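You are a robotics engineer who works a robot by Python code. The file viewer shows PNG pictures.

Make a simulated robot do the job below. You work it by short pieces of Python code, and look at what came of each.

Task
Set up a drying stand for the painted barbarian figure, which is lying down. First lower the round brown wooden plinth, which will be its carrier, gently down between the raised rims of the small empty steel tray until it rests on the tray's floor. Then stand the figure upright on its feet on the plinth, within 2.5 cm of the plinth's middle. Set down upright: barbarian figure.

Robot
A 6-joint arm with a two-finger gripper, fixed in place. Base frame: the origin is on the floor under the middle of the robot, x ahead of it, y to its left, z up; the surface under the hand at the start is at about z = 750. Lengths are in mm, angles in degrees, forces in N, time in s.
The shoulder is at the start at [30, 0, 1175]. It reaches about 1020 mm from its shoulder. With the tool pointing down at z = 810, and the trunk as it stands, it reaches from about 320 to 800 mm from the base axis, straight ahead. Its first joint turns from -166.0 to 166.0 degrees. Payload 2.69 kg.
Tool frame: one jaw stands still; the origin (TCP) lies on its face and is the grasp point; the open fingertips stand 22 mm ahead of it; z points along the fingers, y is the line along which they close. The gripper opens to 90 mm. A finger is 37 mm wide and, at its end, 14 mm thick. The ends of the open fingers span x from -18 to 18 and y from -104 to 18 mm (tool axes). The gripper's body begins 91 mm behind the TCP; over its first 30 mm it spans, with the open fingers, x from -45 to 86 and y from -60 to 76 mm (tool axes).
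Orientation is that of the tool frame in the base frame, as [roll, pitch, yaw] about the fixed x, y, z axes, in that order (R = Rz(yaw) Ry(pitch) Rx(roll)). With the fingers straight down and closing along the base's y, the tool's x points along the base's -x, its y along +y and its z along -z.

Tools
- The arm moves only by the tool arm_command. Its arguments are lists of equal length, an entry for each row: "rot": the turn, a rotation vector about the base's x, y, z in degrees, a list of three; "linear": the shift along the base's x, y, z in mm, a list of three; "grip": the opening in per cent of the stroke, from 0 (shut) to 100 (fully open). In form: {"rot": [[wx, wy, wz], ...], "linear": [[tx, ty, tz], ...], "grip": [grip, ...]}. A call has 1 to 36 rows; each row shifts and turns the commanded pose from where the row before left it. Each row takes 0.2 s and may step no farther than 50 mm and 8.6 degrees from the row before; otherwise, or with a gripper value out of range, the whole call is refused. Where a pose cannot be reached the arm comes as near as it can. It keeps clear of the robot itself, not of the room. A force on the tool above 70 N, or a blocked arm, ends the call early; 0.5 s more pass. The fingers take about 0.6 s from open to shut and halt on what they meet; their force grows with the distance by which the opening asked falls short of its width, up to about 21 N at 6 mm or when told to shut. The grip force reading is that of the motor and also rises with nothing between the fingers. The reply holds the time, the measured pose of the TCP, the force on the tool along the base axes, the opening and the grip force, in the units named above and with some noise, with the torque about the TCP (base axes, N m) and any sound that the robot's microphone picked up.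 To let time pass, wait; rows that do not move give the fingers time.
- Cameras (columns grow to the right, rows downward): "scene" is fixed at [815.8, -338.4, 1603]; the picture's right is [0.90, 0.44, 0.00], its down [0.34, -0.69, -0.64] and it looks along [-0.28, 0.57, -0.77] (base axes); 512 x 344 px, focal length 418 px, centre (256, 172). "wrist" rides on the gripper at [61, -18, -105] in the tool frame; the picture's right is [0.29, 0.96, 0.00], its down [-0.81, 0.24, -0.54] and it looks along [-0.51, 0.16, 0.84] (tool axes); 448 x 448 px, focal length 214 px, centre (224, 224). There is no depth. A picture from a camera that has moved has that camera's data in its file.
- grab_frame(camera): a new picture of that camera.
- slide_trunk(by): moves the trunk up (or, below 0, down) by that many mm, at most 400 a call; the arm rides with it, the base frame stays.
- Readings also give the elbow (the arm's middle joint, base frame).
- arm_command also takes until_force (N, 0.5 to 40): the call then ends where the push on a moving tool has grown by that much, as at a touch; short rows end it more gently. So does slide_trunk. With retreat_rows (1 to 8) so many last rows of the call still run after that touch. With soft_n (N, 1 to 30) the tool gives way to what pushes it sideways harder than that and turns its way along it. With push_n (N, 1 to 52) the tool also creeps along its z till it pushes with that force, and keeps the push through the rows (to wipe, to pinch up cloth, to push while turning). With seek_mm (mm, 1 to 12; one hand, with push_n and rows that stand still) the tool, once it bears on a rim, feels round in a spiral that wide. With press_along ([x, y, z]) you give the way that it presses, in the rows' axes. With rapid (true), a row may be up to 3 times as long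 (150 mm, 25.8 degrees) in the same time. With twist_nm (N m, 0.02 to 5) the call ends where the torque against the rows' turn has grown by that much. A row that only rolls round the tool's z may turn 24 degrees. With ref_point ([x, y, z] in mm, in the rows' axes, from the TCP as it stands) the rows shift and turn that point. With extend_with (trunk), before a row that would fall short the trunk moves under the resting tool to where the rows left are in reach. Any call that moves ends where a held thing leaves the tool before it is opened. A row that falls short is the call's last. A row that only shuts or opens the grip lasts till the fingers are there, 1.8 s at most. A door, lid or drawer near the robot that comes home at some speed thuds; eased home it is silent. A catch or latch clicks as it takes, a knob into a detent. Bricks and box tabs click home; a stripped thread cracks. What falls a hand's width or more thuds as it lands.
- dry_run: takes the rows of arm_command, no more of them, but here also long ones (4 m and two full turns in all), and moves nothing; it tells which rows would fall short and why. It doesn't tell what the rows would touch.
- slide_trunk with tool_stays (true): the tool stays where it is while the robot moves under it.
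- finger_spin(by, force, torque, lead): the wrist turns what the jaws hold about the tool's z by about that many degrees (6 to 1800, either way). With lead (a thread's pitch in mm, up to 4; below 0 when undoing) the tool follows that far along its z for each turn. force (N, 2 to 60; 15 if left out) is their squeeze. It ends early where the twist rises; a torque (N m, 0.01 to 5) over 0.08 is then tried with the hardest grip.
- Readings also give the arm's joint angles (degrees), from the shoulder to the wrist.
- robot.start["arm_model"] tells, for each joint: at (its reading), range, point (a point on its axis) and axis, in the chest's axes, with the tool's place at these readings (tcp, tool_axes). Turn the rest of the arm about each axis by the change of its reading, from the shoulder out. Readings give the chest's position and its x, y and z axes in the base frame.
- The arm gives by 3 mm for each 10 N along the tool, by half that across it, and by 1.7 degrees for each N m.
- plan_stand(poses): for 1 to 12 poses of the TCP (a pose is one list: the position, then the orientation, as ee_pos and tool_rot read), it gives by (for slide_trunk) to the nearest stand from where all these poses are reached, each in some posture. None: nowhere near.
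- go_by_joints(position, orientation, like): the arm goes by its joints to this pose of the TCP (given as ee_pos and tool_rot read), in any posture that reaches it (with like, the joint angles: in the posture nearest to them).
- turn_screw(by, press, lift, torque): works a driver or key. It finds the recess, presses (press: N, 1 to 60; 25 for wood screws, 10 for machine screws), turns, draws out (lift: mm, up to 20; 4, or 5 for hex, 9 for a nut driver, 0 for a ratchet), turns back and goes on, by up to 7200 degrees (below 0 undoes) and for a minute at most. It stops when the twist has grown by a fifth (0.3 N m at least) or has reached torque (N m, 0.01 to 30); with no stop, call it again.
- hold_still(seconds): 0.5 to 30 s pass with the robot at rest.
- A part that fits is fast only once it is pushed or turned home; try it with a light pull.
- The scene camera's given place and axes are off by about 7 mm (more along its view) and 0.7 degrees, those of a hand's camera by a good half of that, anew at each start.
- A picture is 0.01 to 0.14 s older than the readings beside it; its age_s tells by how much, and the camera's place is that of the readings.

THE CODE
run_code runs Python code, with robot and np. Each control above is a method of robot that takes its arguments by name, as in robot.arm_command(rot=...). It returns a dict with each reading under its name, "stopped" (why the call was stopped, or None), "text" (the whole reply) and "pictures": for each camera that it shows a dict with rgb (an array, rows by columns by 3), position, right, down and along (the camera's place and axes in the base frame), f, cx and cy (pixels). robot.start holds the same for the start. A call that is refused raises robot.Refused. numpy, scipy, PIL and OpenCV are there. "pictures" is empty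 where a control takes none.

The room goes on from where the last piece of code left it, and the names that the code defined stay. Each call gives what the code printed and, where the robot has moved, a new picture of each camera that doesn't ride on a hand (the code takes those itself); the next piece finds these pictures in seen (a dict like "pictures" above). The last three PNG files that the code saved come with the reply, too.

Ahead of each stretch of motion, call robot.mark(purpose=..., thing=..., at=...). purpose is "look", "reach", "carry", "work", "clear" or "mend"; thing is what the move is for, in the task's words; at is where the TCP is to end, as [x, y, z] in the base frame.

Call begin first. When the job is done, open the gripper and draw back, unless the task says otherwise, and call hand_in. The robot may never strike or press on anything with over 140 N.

Request:
begin()

```text
The code runs in /workdir/runs/start0.
t: 0.0
ee_pos: [300.4, 332.7, 1077.6]
tool_rot: [-179.9, -0.1, -180.0]
wrist_force: [0.2, -0.4, -0.7]
ft_torque: [-0.01, 0.04, 0.0]
gripper_width: 89.8
grip_force: 0.0
joint angles: [-51.0, 14.1, 0.0, 121.7, 0.0, 44.2, 51.0]
elbow: [115.4, 108.9, 1558.1]
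trunk travel left (down, up): [-243.0, 297.0]
chest position: [1.8, 0.8, 1173.6]
chest axes: [[1.0, 0.0004, -0.0016], [-0.0004, 1.0, -0.0015], [0.0016, 0.0015, 1.0]]
at 0 s; pictures: scene
```

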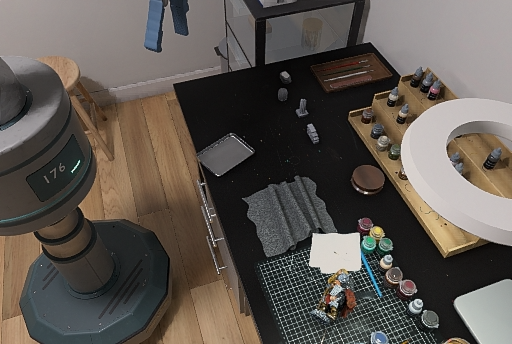

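```python
from PIL import Image
import numpy as np
print(robot.start.keys())
print(robot.start['arm_model'])
print([m for m in dir(robot) if not m.startswith('_')])
r=robot.grab_frame(camera='scene'); S0=r['pictures']['scene']
print({k:v for k,v in S0.items() if k!='rgb'})
r=robot.grab_frame(camera='wrist'); W0=r['pictures']['wrist']
print({k:v for k,v in W0.items() if k!='rgb'})
Image.fromarray(S0['rgb']).resize((1536,1032),Image.LANCZOS).save('s.png')
Image.fromarray(W0['rgb']).resize((896,896),Image.LANCZOS).save('w.png')
```

```text
dict_keys(['stopped', 'text', 't', 'ee_pos', 'tool_rot', 'wrist_force', 'ft_torque', 'gripper_width', 'grip_force', 'joint angles', 'elbow', 'trunk travel left (down, up)', 'chest position', 'chest axes', 'pictures', 'arm_model'])
{'at': [-50.96, 14.1, 0.0, 121.66, -0.04, 44.2, 50.96], 'range': [[-164.0, 164.0], [-84.0, 118.0], [0.0, 0.0], [2.0, 147.0], [-164.0, 164.0], [-115.0, 115.0], [-172.0, 172.0]], 'point': [[28.4, -1.5, -172.4], [28.1, -1.8, 0.7], [46.6, 21.1, 118.8], [113.9, 104.2, 384.8], [184.5, 191.2, 326.7], [296.6, 329.4, 144.7], [296.8, 329.5, 74.7]], 'axis': [[0.0016, 0.0015, -1.0], [-0.7767, 0.6299, -0.0003], [0.0, 0.0, 0.0], [-0.7767, 0.6299, -0.0003], [0.4406, 0.5429, -0.715], [-0.777, 0.6295, -0.0008], [0.0023, 0.0016, -1.0]], 'slides': [False, False, False, False, False, False, False], 'tcp': [297.2, 329.8, -93.3], 'tool_axes': [[-1.0, -0.0003, -0.0023], [-0.0003, 1.0, 0.0016], [0.0023, 0.0016, -1.0]]}
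['Refused', 'start']
{'position': array([ 815.8, -338.4, 1603. ]), 'right': array([0.8961, 0.4439, 0.    ]), 'down': array([ 0.3422, -0.6907, -0.6371]), 'along': array([-0.2828,  0.5709, -0.7708]), 'f': 418.4, 'cx': 256.0, 'cy': 172.0, 'age_s': 0.052}
{'position': array([ 238.6,  315.8, 1182.5]), 'right': array([-0.2902,  0.957 , -0.0021]), 'down': array([0.8079, 0.2461, 0.5355]), 'along': array([ 0.513 ,  0.1537, -0.8446]), 'f': 213.5, 'cx': 224.0, 'cy': 224.0, 'age_s': 0.03}
at 0 s; pictures: s.png, w.png
```

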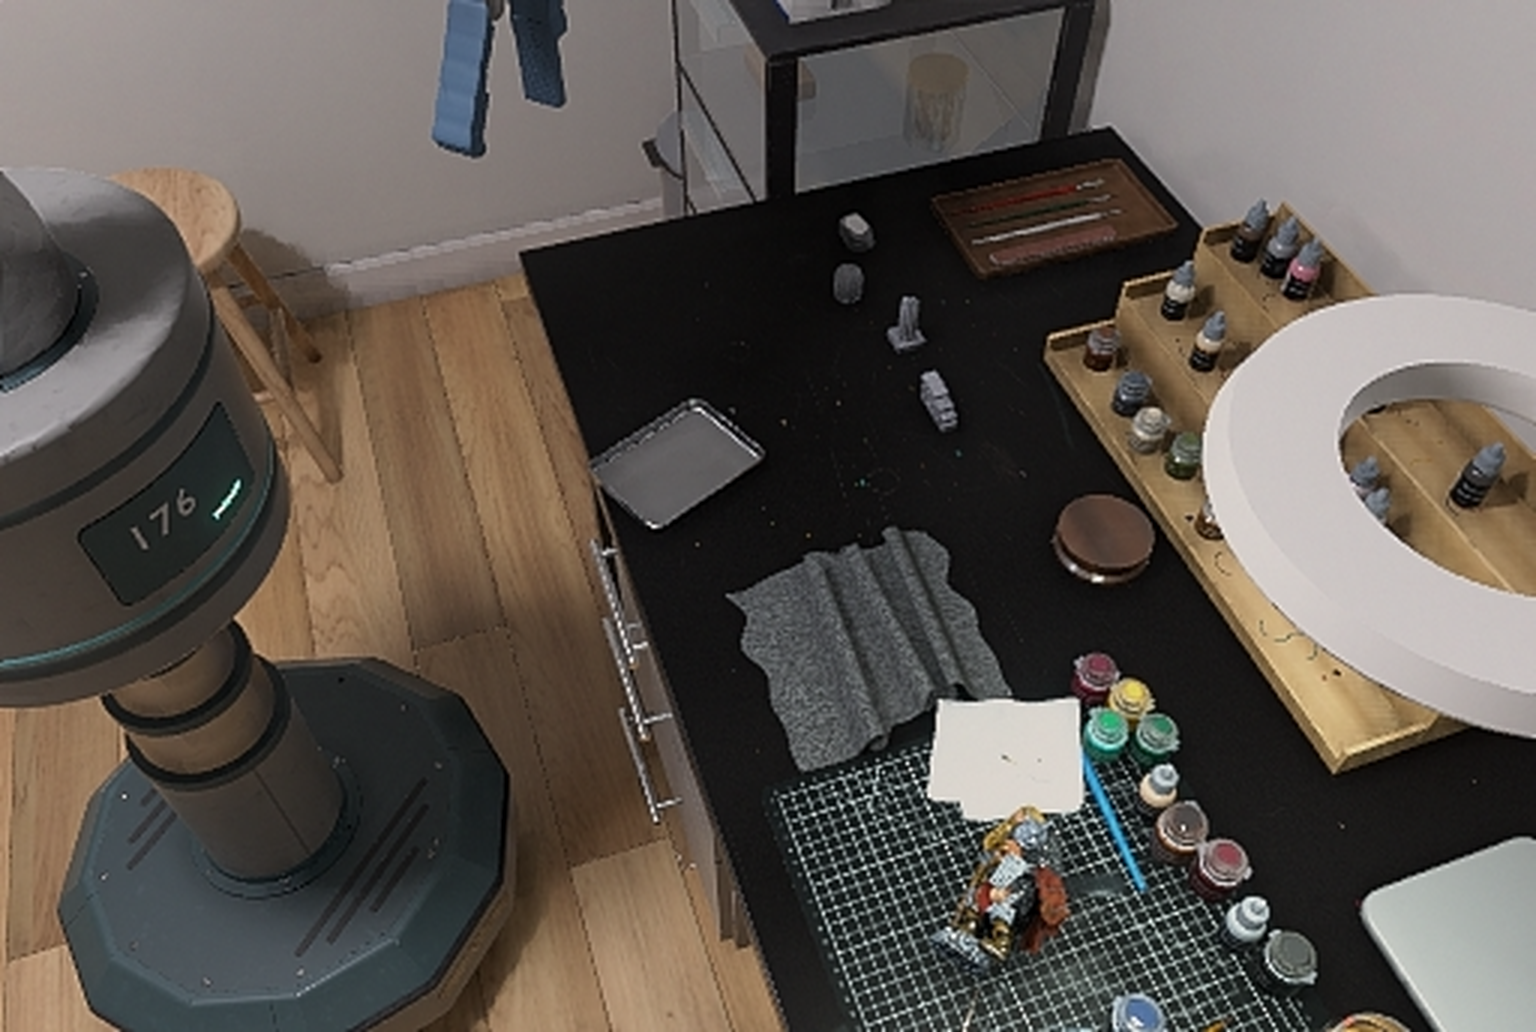

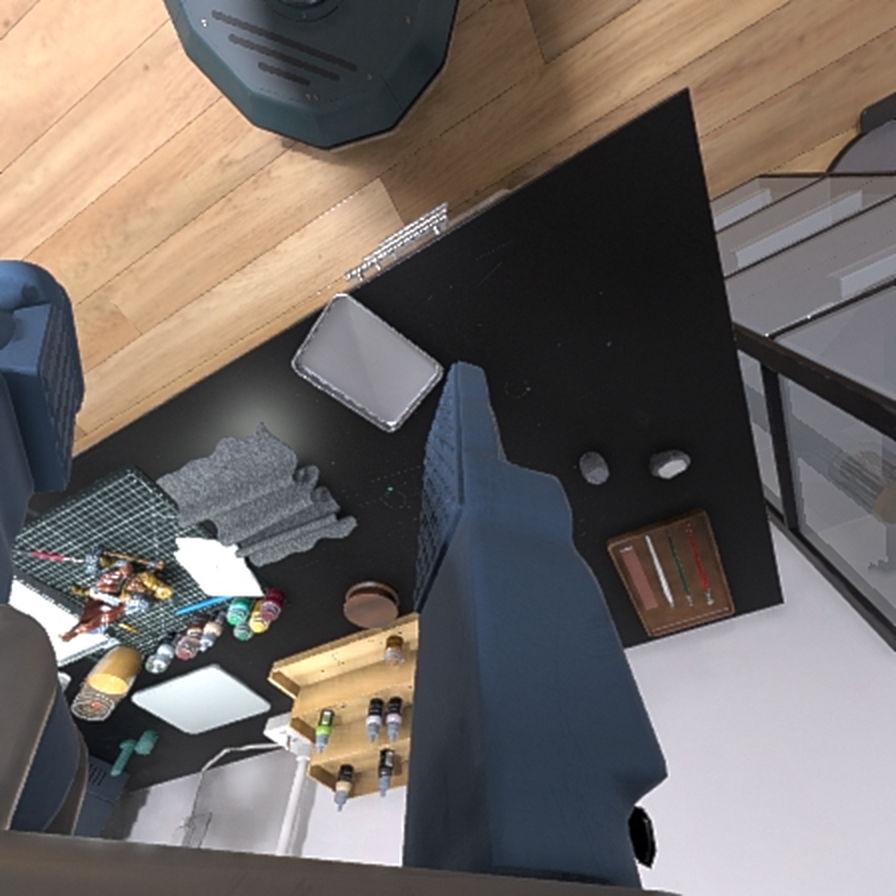

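```python
from PIL import ImageDraw
from scipy.spatial.transform import Rotation as Rot
np.set_printoptions(precision=1,suppress=True)
def ray(P,u,v):
    d=np.array(P['along'])+np.array(P['right'])*(u-P['cx'])/P['f']+np.array(P['down'])*(v-P['cy'])/P['f']
    return np.array(P['position'],float),d/np.linalg.norm(d)
def onz(P,u,v,z=750):
    o,d=ray(P,u,v); return o+d*(z-o[2])/d[2]
def proj(P,X):
    X=np.array(X,float)-np.array(P['position'])
    z=X@np.array(P['along'])
    return np.stack([P['cx']+P['f']*(X@np.array(P['right']))/z,P['cy']+P['f']*(X@np.array(P['down']))/z],-1)
def tri(*obs):
    A=np.zeros((3,3));b=np.zeros(3);rs=[]
    for P,u,v in obs:
        o,d=ray(P,u,v);M=np.eye(3)-np.outer(d,d);A+=M;b+=M@o;rs.append((o,M))
    X=np.linalg.solve(A,b)
    return X,np.array([np.linalg.norm(M@(X-o)) for o,M in rs])
def crop(P,box,s,name,gamma=1.0,step=10,pts=None):
    im=P['rgb'].astype(float)/255
    im=(np.clip(im,0,1)**gamma*255).astype(np.uint8)
    x0,y0,x1,y1=box
    I=Image.fromarray(im).crop(box).resize(((x1-x0)*s,(y1-y0)*s),Image.BICUBIC)
    D=ImageDraw.Draw(I)
    for x in range((x0//step+1)*step,x1,step):
        D.line([((x-x0)*s,0),((x-x0)*s,8)],fill=(255,255,0));D.text(((x-x0)*s+2,8),str(x),fill=(255,255,0))
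    for y in range((y0//step+1)*step,y1,step):
        D.line([(0,(y-y0)*s),(8,(y-y0)*s)],fill=(255,255,0));D.text((10,(y-y0)*s-4),str(y),fill=(255,255,0))
    if pts is not None:
        for u,v in pts:
            a,b=(u-x0)*s,(v-y0)*s
            D.ellipse([a-1.5,b-1.5,a+1.5,b+1.5],fill=(0,255,0))
    I.save(name)
def avg(cam,n=8):
    ps=[robot.grab_frame(camera=cam)['pictures'][cam] for _ in range(n)]
    P=dict(ps[-1]);P['rgb']=np.mean([p['rgb'].astype(float) for p in ps],0).round().astype(np.uint8)
    for k in ['position','right','down','along']: P[k]=np.mean([p[k] for p in ps],0)
    return P
S0=avg('scene');W0=avg('wrist')
crop(S0,(295,255,375,335),12,'a.png',0.8)
crop(W0,(0,255,110,345),10,'b.png',0.8)
crop(S0,(335,150,405,210),14,'c.png',0.6)
```

```text
at 0 s; pictures: a.png, b.png, c.png
```

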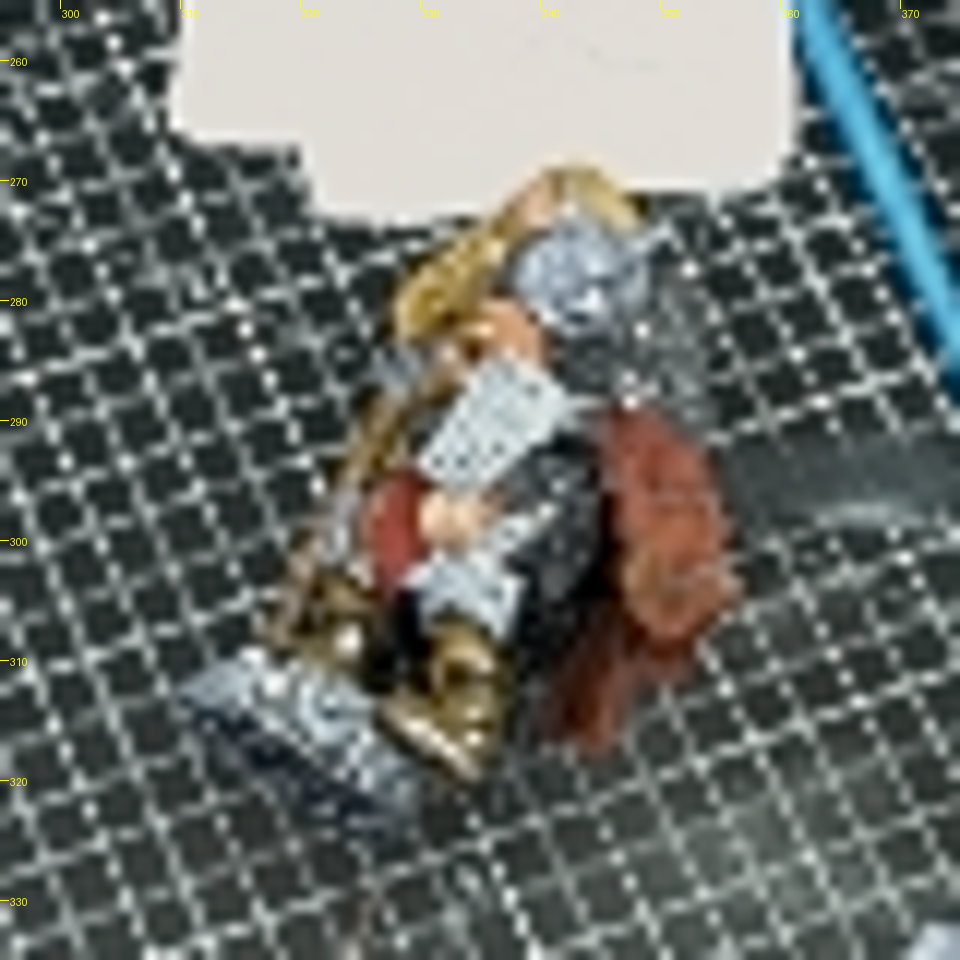

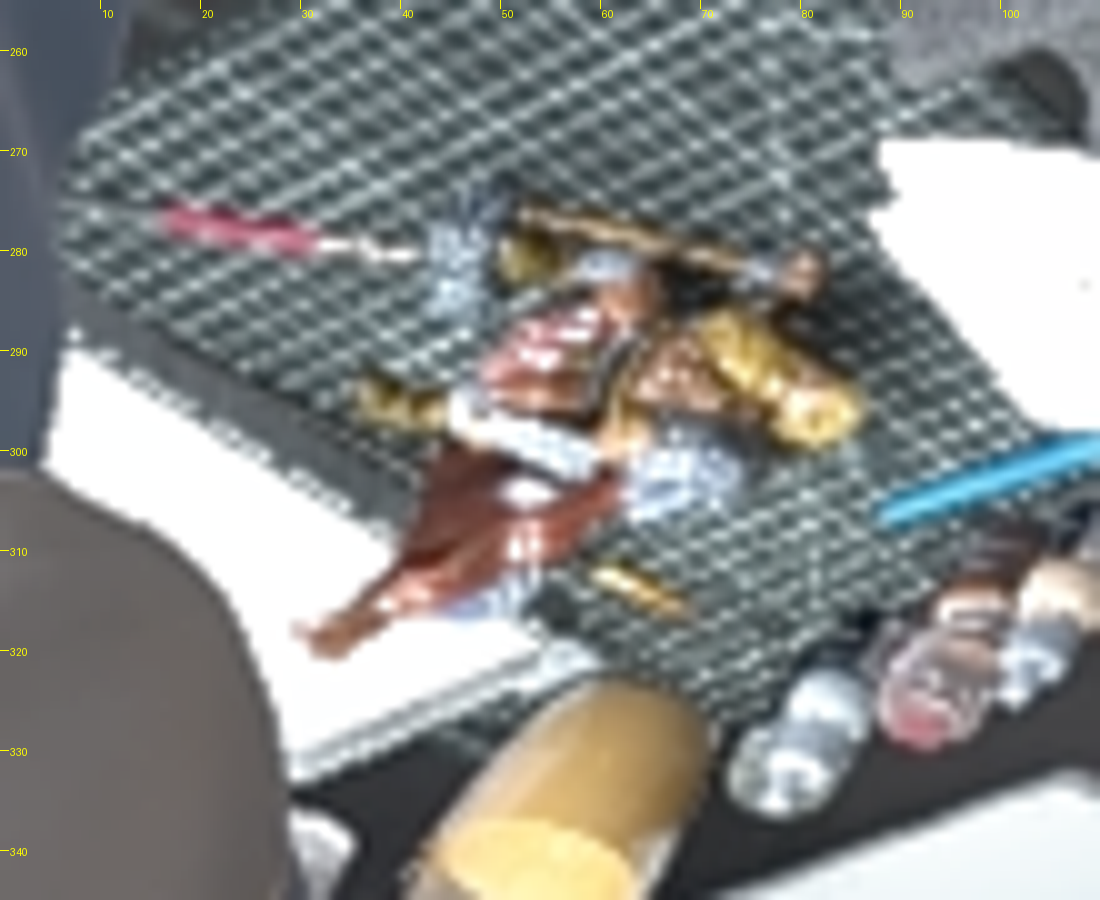

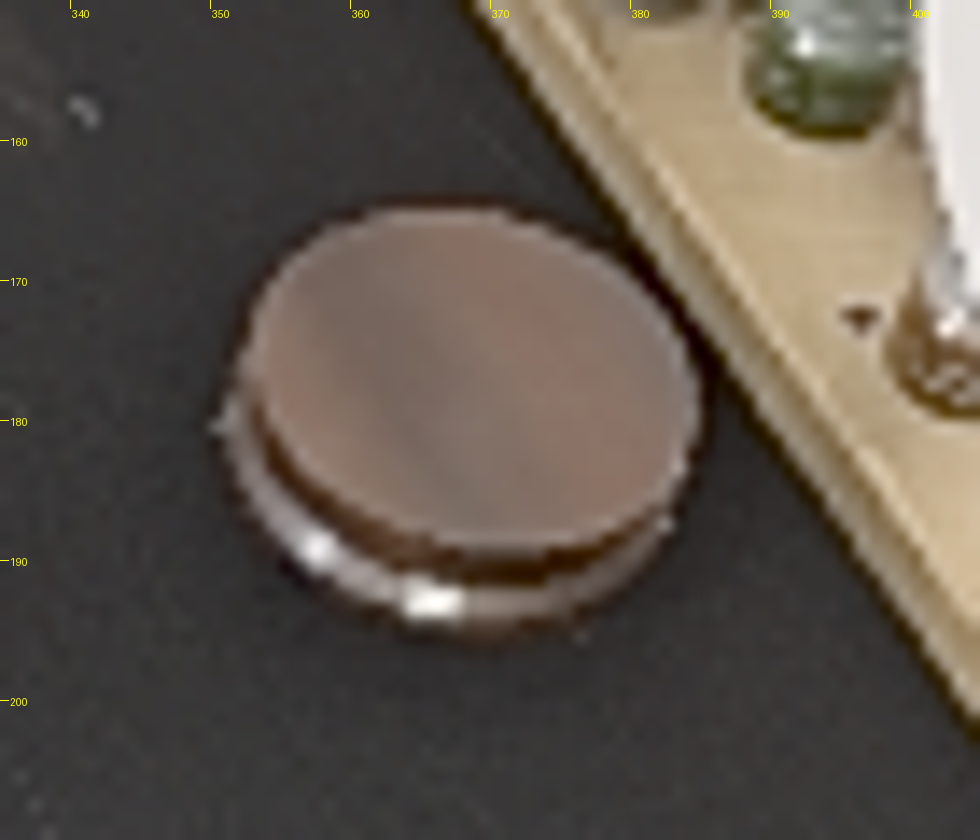

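```python
crop(S0,(190,120,265,185),14,'a.png',0.8)
crop(W0,(135,135,235,225),10,'b.png',0.8)
crop(W0,(155,275,225,335),14,'c.png',0.7)
```

```text
at 0 s; pictures: a.png, b.png, c.png
```

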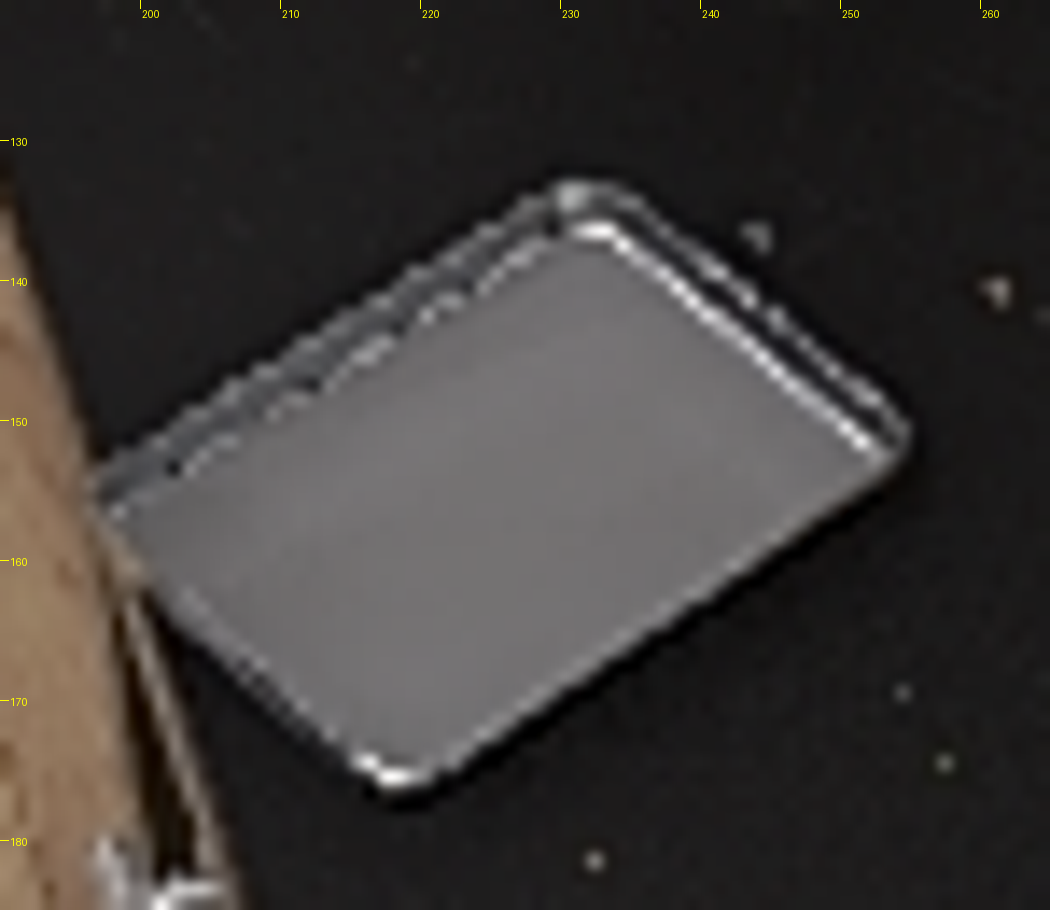

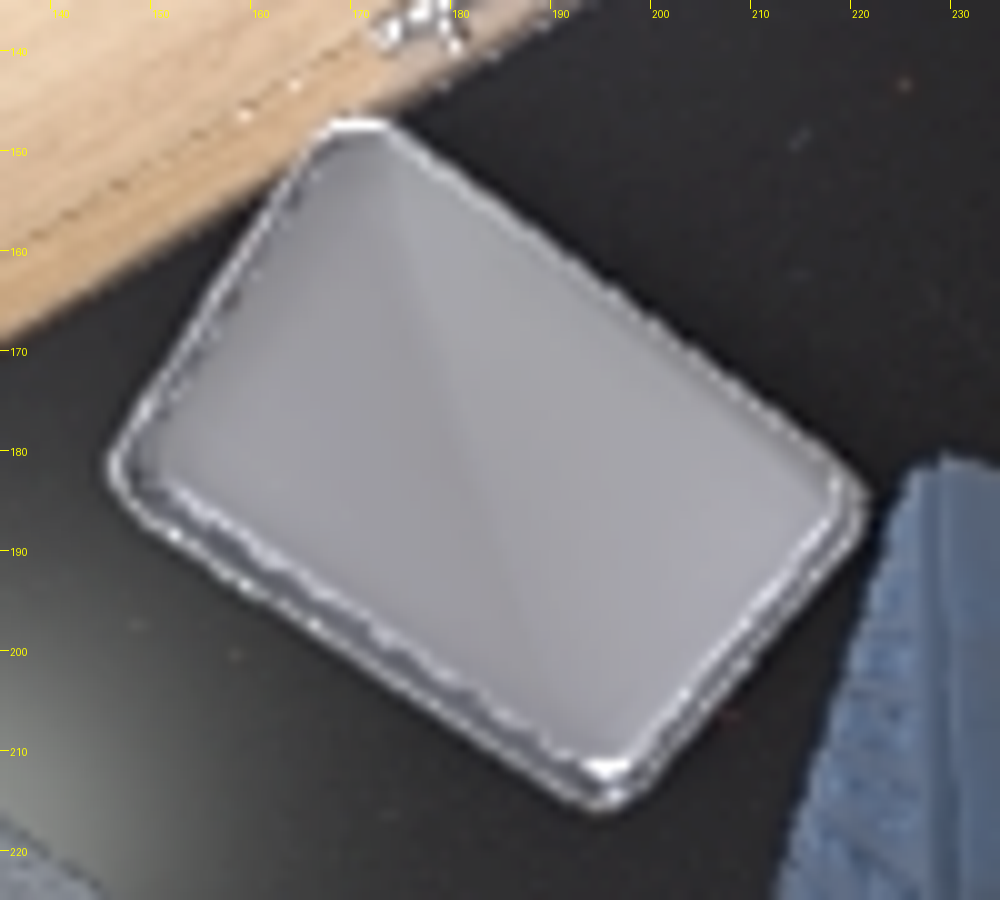

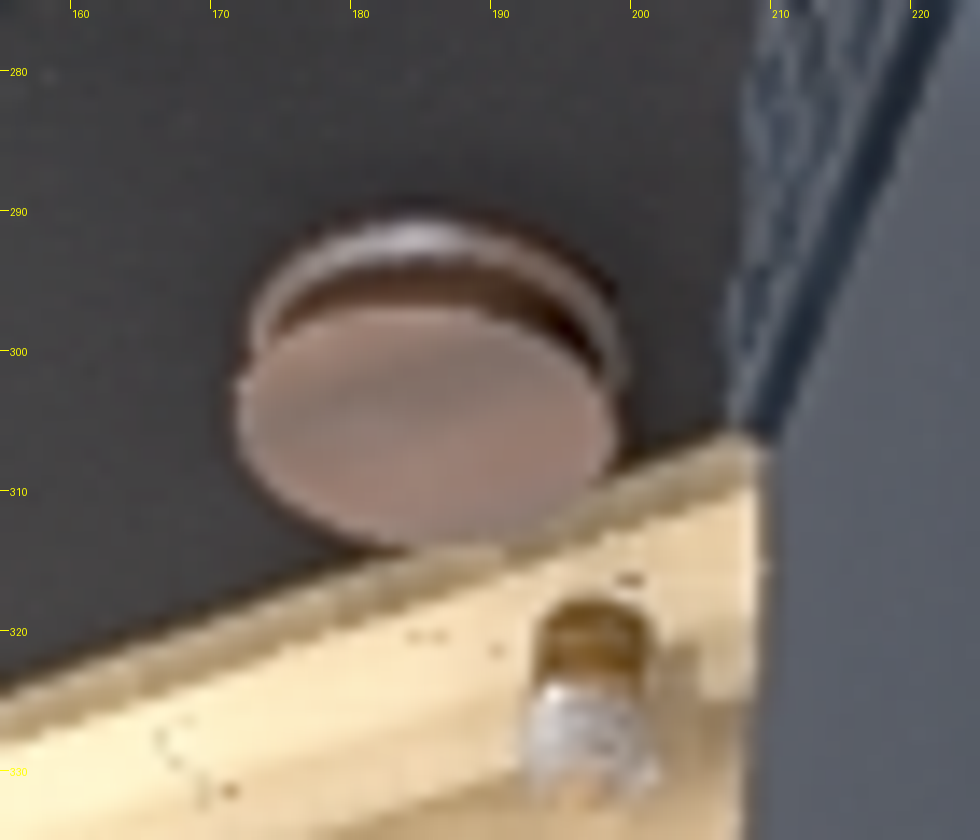

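```python
M={'trayA':((196.3,155),(170,147)),'trayB':((232,133.3),(221.3,185.5)),'trayC':((254.8,151.3),(195,215.7)),'trayD':((218.3,175.7),(146.3,182)),
'plinth':((368.8,177),(185.5,305.3)),'tablecorner':((173.3,84.3),(344.5,44)),'tablecorner2':((370.5,42.3),(391,301)),
'greenspot':((287.3,161),(194.7,244.7)),'rackcorner':((446.3,255),(135,335)),
'figpauldron':((343,278),(68,302)),'fighead':((344,271),(82,296)),'hammer':((320,316),(46,281)),'footup':((333,316),(38,295)),'capetip':((352,305),(32,319)),'brushend':((381,296.5),(88,306.5))}
for k,(a,b) in M.items():
    print(k,*tri((S0,*a),(W0,*b)),onz(S0,*a),onz(W0,*b))
crop(W0,(40,330,220,448),6,'a.png',1)
crop(S0,(340,40,512,270),5,'b.png',1)
```

```text
trayA [350.9 248.2 787.3] [0.1 0.1] [329.6 274.9 750. ] [361.6 241.9 750. ]
trayB [395.7 358.  787.2] [1.8 1.8] [377.4 391.7 750. ] [409.1 360.5 750. ]
trayC [480.2 325.  786.2] [3.7 3.7] [467.  358.3 750. ] [499.1 322.9 750. ]
trayD [433.7 214.6 782.6] [1.8 1.8] [419.7 238.1 750. ] [448.1 205.1 750. ]
plinth [775.4 365.2 793.2] [5.1 5.1] [775.1 409.3 750. ] [828.3 366.4 750. ]
tablecorner [138.  462.6 790.4] [0.3 0.3] [104.2 502.1 750. ] [127.9 477.9 750. ]
tablecorner2 [609.4 957.  771.9] [10. 10.] [ 602.1 1010.3  750. ] [620.9 972.1 750. ]
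greenspot [567.3 342.3 773.6] [3.4 3.4] [561.5 365.5 750. ] [583.1 341.  750. ]
rackcorner [989.  236.1 784.1] [5.1 5.1] [999.  266.1 750. ] [1045.   226.1  750. ]
figpauldron [805.7  65.8 825.1] [3.4 3.4] [806.9 108.3 750. ] [920.1  11.4 750. ]
fighead [801.5  90.6 805.1] [5. 5.] [803.4 125.2 750. ] [877.3  54.8 750. ]
hammer [790.9 -10.1 786.4] [3. 3.] [791.7   7.2 750. ] [838.4 -41.7 750. ]
footup [813.2 -12.1 816.1] [4. 4.] [815.7  19.  750. ] [911.7 -73.4 750. ]
capetip [838.1   2.8 864.7] [2.9 2.9] [843.5  58.8 750. ] [1049.6 -111.7  750. ]
brushend [888.4  87.  775.9] [3.6 3.6] [892.8 103.9 750. ] [925.1  70.6 750. ]
at 0 s; pictures: a.png, b.png
```

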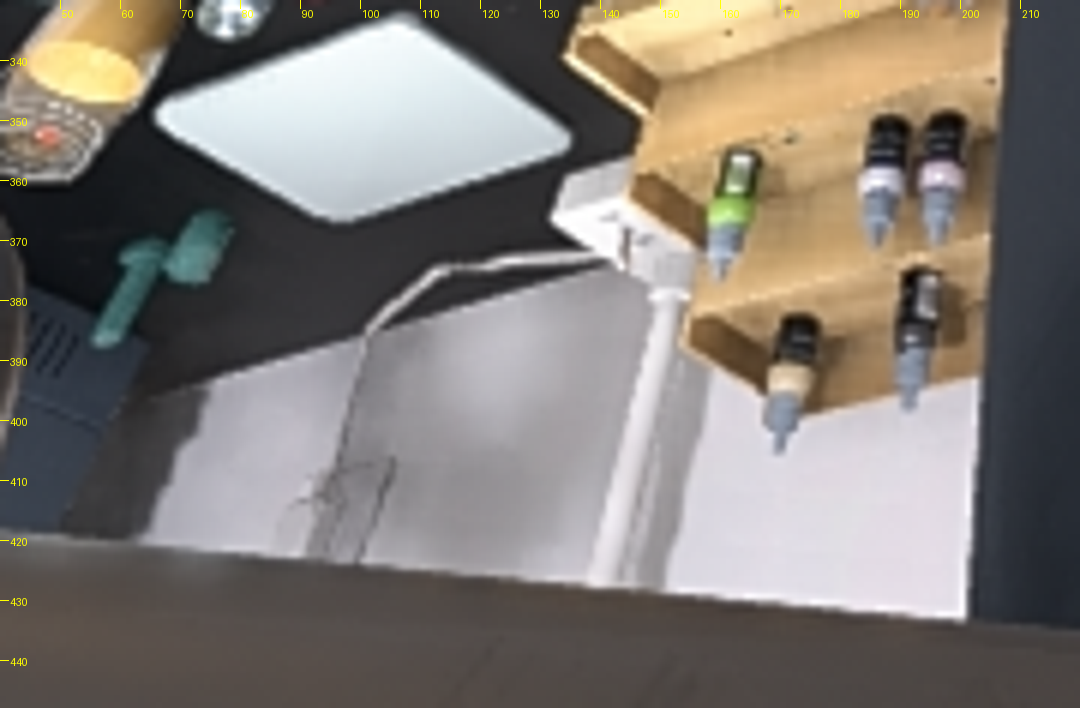

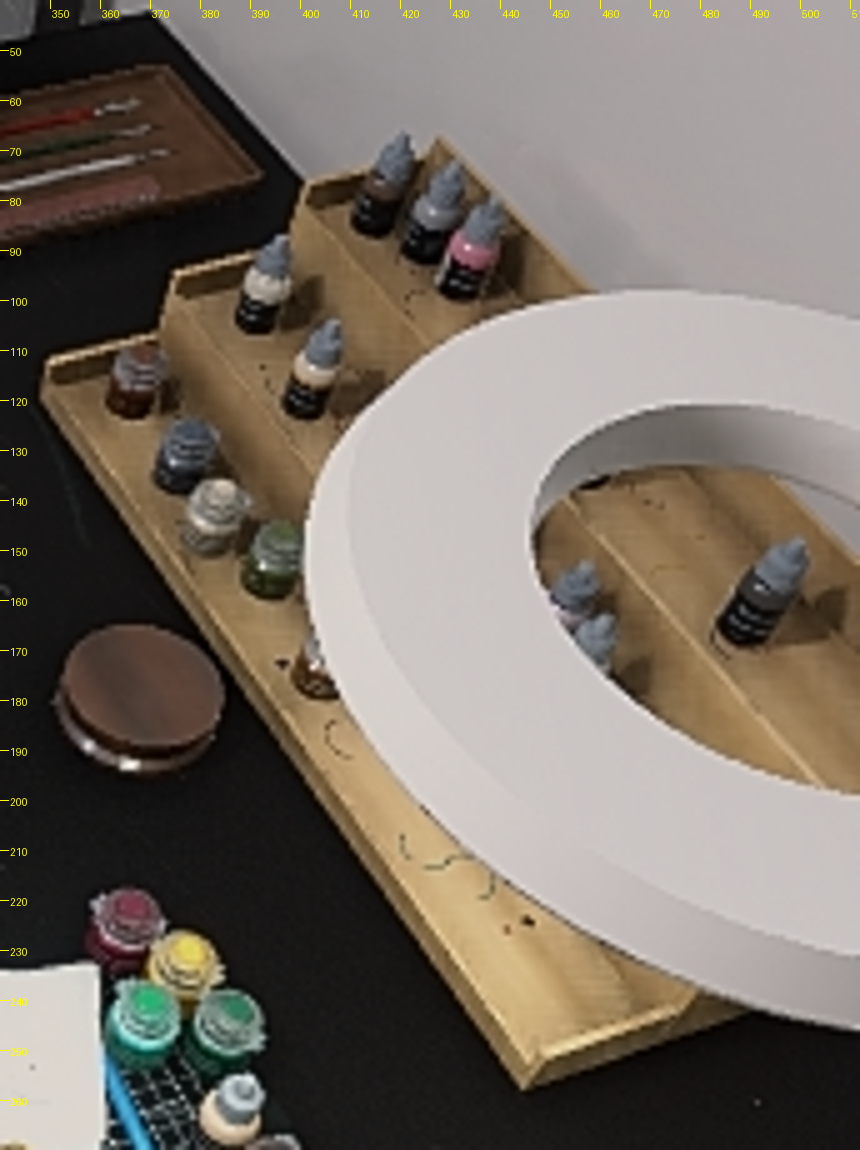

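```python
from scipy.optimize import least_squares
def circ(pts):
    pts=np.array(pts)[:,:2];A=np.c_[2*pts,np.ones(len(pts))];s=np.linalg.lstsq(A,(pts**2).sum(1),rcond=None)[0]
    r=np.sqrt(s[2]+s[0]**2+s[1]**2);return s[:2],r,np.std(np.linalg.norm(pts-s[:2],axis=1))
outer=[(340+x/5,40+y/5) for x,y in [(860,320),(760,298),(660,290),(560,298),(470,330),(390,395),(350,500),(375,620),(440,720),(560,835),(700,912),(860,957)]]
inner=[(340+x/5,40+y/5) for x,y in [(860,438),(780,412),(690,404),(600,424),(545,475),(531,540),(560,625),(640,710),(740,768),(860,797)]]
for z in [1100,1150,1200,1250,1300]:
    print(z,circ([onz(S0,*p,z) for p in outer]),circ([onz(S0,*p,z) for p in inner]))
pS=[(335+x/14,150+y/14) for x,y in [(247,355),(275,275),(350,218),(440,205),(550,225),(650,290),(700,390),(675,480),(600,535),(500,548),(390,520),(290,445)]]
pW=[(155+x/14,275+y/14) for x,y in [(237,410),(265,350),(330,315),(410,303),(500,320),(580,365),(617,440),(585,505),(430,548),(330,525),(260,470)]]
for z in [770,780,790]:
    print(z,circ([onz(S0,*p,z) for p in pS]),circ([onz(W0,*p,z) for p in pW]))
AM=robot.start['arm_model']
def fk(q,chest=None):
    R=np.eye(3);t=np.zeros(3);pts=[]
    for i in range(7):
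        p=np.array(AM['point'][i]);a=np.array(AM['axis'][i]);pts.append(R@p+t)
        if np.linalg.norm(a)<.5: continue
        Ri=Rot.from_rotvec(a/np.linalg.norm(a)*np.radians(q[i]-AM['at'][i])).as_matrix()
        t=t+R@(p-Ri@p);R=R@Ri
    C=np.array(robot.start['chest position'] if chest is None else chest);CA=np.array(robot.start['chest axes']).T
    return CA@(R@np.array(AM['tcp'])+t)+C,CA@R@np.array(AM['tool_axes']).T,np.array(pts)@CA.T+C
def ik(p,R,q0,chest=None):
    idx=[0,1,3,4,5,6];lo=np.array(AM['range'])[idx,0];hi=np.array(AM['range'])[idx,1]
    def f(x):
        q=np.zeros(7);q[idx]=x;P,RR,_=fk(q,chest)
        return np.r_[P-p,300*Rot.from_matrix(RR@R.T).as_rotvec()]
    s=least_squares(f,np.clip(np.array(q0)[idx],lo+.01,hi-.01),bounds=(lo,hi));q=np.zeros(7);q[idx]=s.x
    return q,np.linalg.norm(s.fun)
def RE(e): return Rot.from_euler('xyz',e,degrees=True).as_matrix()
def ER(R): return Rot.from_matrix(R).as_euler('xyz',degrees=True)
def RV(v): return Rot.from_rotvec(np.array(v,float),degrees=True).as_matrix()
Rdown=np.diag([-1.,1,-1])
def Rlean(az,tilt): return RV([0,0,az])@RV([0,-tilt,0])@Rdown
q0=robot.start['joint angles']
print(fk(q0))
for tl in [15,20,25,30,35]:
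    q,e=ik(np.array([795,378,785.]),Rlean(26,tl),q0);print(tl,q,e,fk(q)[2][[3,5]].tolist(),robot.plan_stand(poses=[[795,378,785]+list(ER(Rlean(26,tl)))])['text'])
```

```text
1100 (array([972., 237.]), np.float64(144.62783054028563), np.float64(0.793275595519827)) (array([968.6, 235.2]), np.float64(83.90622409138749), np.float64(0.9591934868792343))
1150 (array([956.5, 179.8]), np.float64(130.25130662972063), np.float64(0.7144211625655407)) (array([953.4, 178.2]), np.float64(75.56564515586281), np.float64(0.8638462217819514))
1200 (array([940.9, 122.6]), np.float64(115.87478271915764), np.float64(0.6355667296112617)) (array([938.2, 121.2]), np.float64(67.2250662203309), np.float64(0.7684989566846678))
1250 (array([925.4,  65.4]), np.float64(101.49825880858891), np.float64(0.5567122966569319)) (array([923. ,  64.1]), np.float64(58.88448728481685), np.float64(0.6731516915875274))
1300 (array([909.9,   8.2]), np.float64(87.12173489802697), np.float64(0.4778578637013333)) (array([907.8,   7.1]), np.float64(50.54390834929279), np.float64(0.5778044264934731))
770 (array([775.9, 393.4]), np.float64(40.52062012670684), np.float64(0.3059959214232702)) (array([803. , 364.5]), np.float64(41.010201591609736), np.float64(0.339001399881324))
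780 (array([776.4, 384.6]), np.float64(40.03417810837672), np.float64(0.3023225009980091)) (array([789.3, 363.3]), np.float64(40.01601488635848), np.float64(0.33078318412662683))
790 (array([776.9, 375.8]), np.float64(39.54773609005234), np.float64(0.2986490805727582)) (array([775.6, 362.2]), np.float64(39.02182818110546), np.float64(0.3225649683718688))
(array([ 298.2,  330.6, 1079.1]), array([[-1., -0., -0.],
       [-0.,  1., -0.],
       [ 0., -0., -1.]]), array([[  29.9,   -0.9, 1001.2],
       [  29.9,   -1. , 1174.3],
       [  48.6,   22.1, 1292.3],
       [ 116.2,  105.7, 1558.1],
       [ 186.6,  192.6, 1499.6],
       [ 298.2,  330.6, 1317.1],
       [ 298.2,  330.6, 1247.1]]))
15 [-26.4  96.1   0.   11.6  -0.1  55.2   0.4] 19.62782073890127 [[387.50028893905653, 176.3641673528177, 1091.825758358117], [717.8184095754202, 340.17858720277184, 1015.6828330093288]] by: None
20 [-26.4  96.6   0.   11.6  -0.2  51.3   0.5] 4.88240553025521 [[386.78763729638985, 176.08767003668981, 1088.2215710504495], [716.4477106111065, 339.64679017595995, 1008.7507166676442]] by: None
25 [-26.4  88.1   0.   30.9  -0.3  35.9   0.6] 3.4954394743731106e-13 [[394.2246400888792, 179.8563665043008, 1147.9976038885652], [704.5692051166983, 333.9011042909986, 1000.6903686006984]] by: None
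30 [-26.4  84.    0.   41.7  -0.5  24.3   0.8] 1.790715983693941e-12 [[394.94174076378926, 180.2908445277406, 1177.296054095548], [688.017113790475, 325.82803647881616, 991.1007572795542]] by: -100.0
35 [-26.4  81.7   0.   48.8  -1.   14.4   1.3] 7.63121802569356e-13 [[394.51918204581506, 180.1594296380922, 1193.3678415398958], [672.279124355052, 318.15195440825624, 979.9424781096234]] by: -100.0
at 0 s; pictures: scene
```

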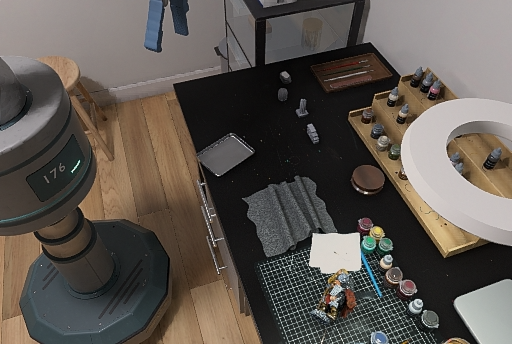

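```python
from scipy.spatial.transform import Slerp
state={'r':robot.start,'grip':100}
def cur():
    r=state['r'];return np.array(r['ee_pos'],float),RE(r['tool_rot'])
def rows_from(poses,start=None):
    p,R=start or cur();lin=[];rot=[]
    for p2,R2 in poses:
        lin.append([float(x) for x in p2-p]);rot.append([float(x) for x in Rot.from_matrix(R2@R.T).as_rotvec(degrees=True)]);p,R=p2,R2
    return lin,rot
def path(wps,v=35,w=6,blend=0,start=None,ease=True):
    wps=[start or cur()]+[(np.array(p,float),R) for p,R in wps]
    T=[0]
    for (a,A),(b,B) in zip(wps,wps[1:]):
        T.append(T[-1]+max(np.linalg.norm(b-a)/v,np.degrees(Rot.from_matrix(B@A.T).magnitude())/w,1e-3))
    T=np.array(T);P=np.array([x[0] for x in wps]);sl=Slerp(T,Rot.from_matrix([x[1] for x in wps]))
    def at(t):
        h=min(blend,t,T[-1]-t);ts=np.clip(t+np.linspace(-h,h,15),0,T[-1])
        return np.array([np.interp(ts,T,P[:,k]).mean() for k in range(3)]),sl(ts).mean().as_matrix()
    n=int(np.ceil(T[-1]+(2 if ease else 0)))
    wt=np.minimum(np.minimum(np.arange(n)+1,n-np.arange(n))/3,1) if ease else np.ones(n)
    return [at(t) for t in np.minimum(np.cumsum(wt)/wt.sum()*T[-1],T[-1])]
def show(r):
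    print({k:r.get(k) for k in ['t','stopped','ee_pos','tool_rot','wrist_force','ft_torque','gripper_width','grip_force','joint angles','chest position']})
def run(poses,grip=None,**kw):
    lin,rot=rows_from(poses)
    g=[state['grip']]*len(lin) if grip is None else (list(grip) if hasattr(grip,'__len__') else [grip]*len(lin))
    r=robot.arm_command(rot=rot,linear=lin,grip=[float(x) for x in g],**kw);state['r']=r;state['grip']=g[-1];print(r['text']);return r
def dry(poses,start=None):
    lin,rot=rows_from(poses,start);return robot.dry_run(rot=rot,linear=lin,grip=[state['grip']]*len(lin))['text']
def wshot(n=6):
    P=avg('wrist',n);P['tcp'],P['R']=cur();return P
Rp=Rlean(26,26)
pg=np.array([790,370,785.])+Rp[:,1]*44
ph=pg-Rp[:,2]*85
print(ph,dry([(ph,Rp),(pg,Rp)]))
```

```text
[737.2 393.2 861.4] every row is in reach
at 0 s; pictures: scene
```

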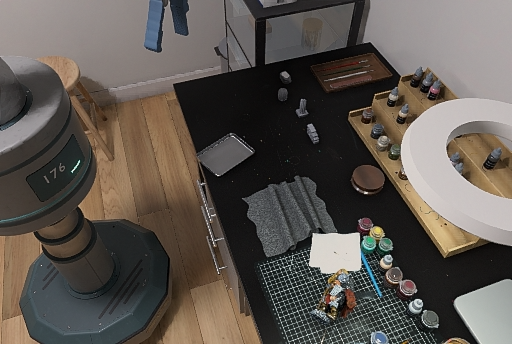

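```python
W0['tcp'],W0['R']=cur()
p0,R0=cur()
fr=0.3
pm=p0+(ph-p0)*fr;Rm=Slerp([0,1],Rot.from_matrix([R0,Rp]))(0.22).as_matrix()
robot.mark(purpose='reach',thing='round brown wooden plinth',at=pg.tolist())
run(path([(pm,Rm)]))
W1=wshot();S1=avg('scene')
crop(W1,(0,0,448,448),3,'a.png',0.8,20)
```

```text
t: 2.8
ee_pos: [431.9, 350.8, 1014.2]
tool_rot: [178.8, 5.6, -174.1]
wrist_force: [0.0, 0.3, 0.3]
ft_torque: [0.04, 0.01, 0.0]
gripper_width: 89.8
grip_force: 0.0
joint angles: [-42.3, 29.1, 0.0, 110.0, -4.1, 35.6, 39.6]
elbow: [201.7, 155.2, 1511.3]
joints allow a turn about the tool's z of: [130.0, -210.0]
trunk travel left (down, up): [-243.0, 297.0]
chest position: [2.4, 2.1, 1173.1]
chest axes: [[1.0, 0.0, -0.0023], [0.0, 1.0, -0.0018], [0.0023, 0.0018, 1.0]]
at 3 s; pictures: scene, a.png
```

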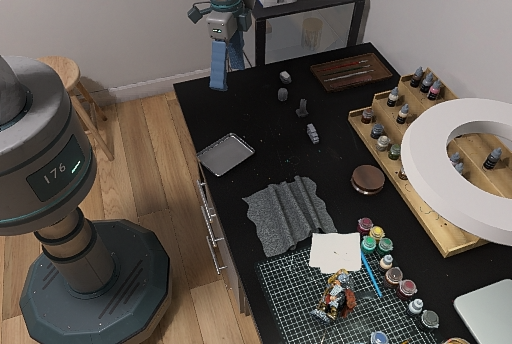

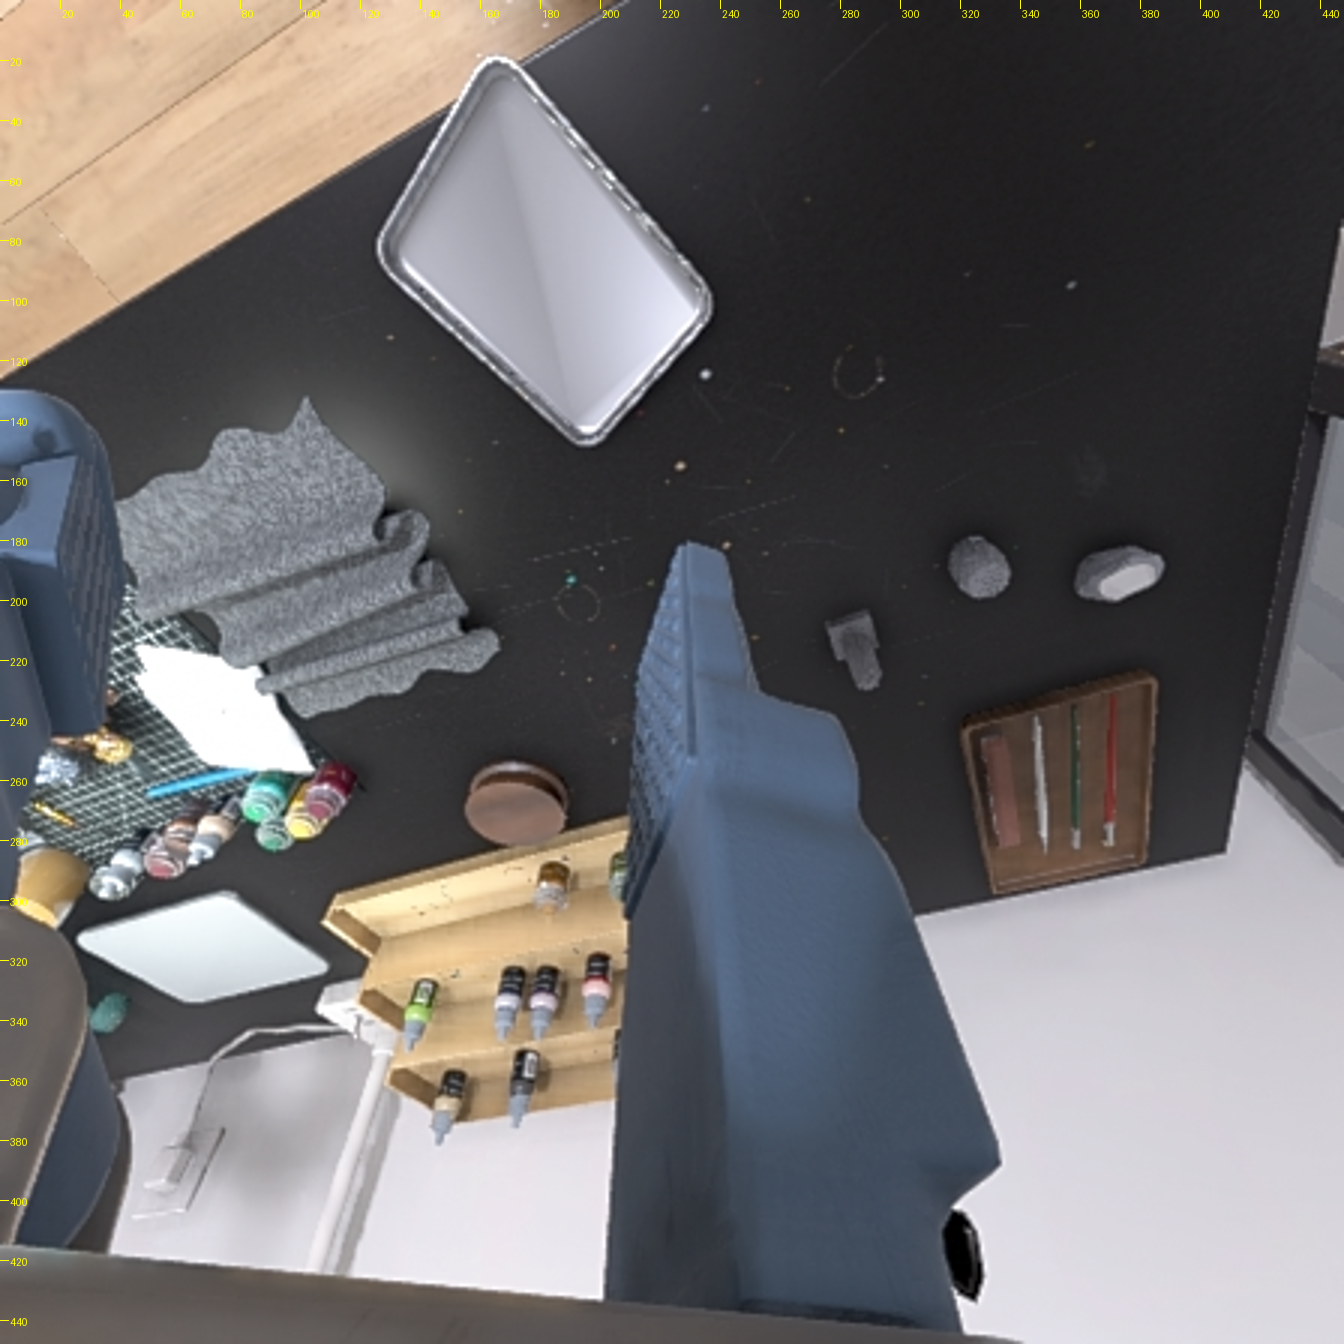

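```python
for k,a,b in [('green',(194.7,244.7),(571/3,579.5/3)),('plinth',(185.5,305.3),(516/3,813/3)),('C',(195,215.7),(588/3,444/3)),('B',(221.3,185.5),(712/3,303/3)),('D',(146.3,182),(379/3,250/3)),('A',(170,147),(497/3,58/3)),('corner2',(391,301),(1227/3,852/3))]:
    print(k,*tri((W0,*a),(W1,*b)))
crop(W0,(120,100,330,290),6,'a.png',0.6,10)
crop(W1,(110,20,380,260),5,'b.png',0.6,10)
crop(S0,(200,80,360,200),8,'c.png',0.6,10)
```

```text
green [576.9 340.2 757.8] [0.4 0.4]
plinth [768.  360.1 794.2] [1. 1.]
C [486.7 323.  770.4] [0.4 0.4]
B [402.1 357.8 767.6] [0.8 0.8]
D [441.8 208.1 763.3] [0.4 0.4]
A [358.  243.7 763. ] [0.5 0.5]
corner2 [617.8 966.1 755. ] [1. 1.]
at 3 s; pictures: a.png, b.png, c.png
```

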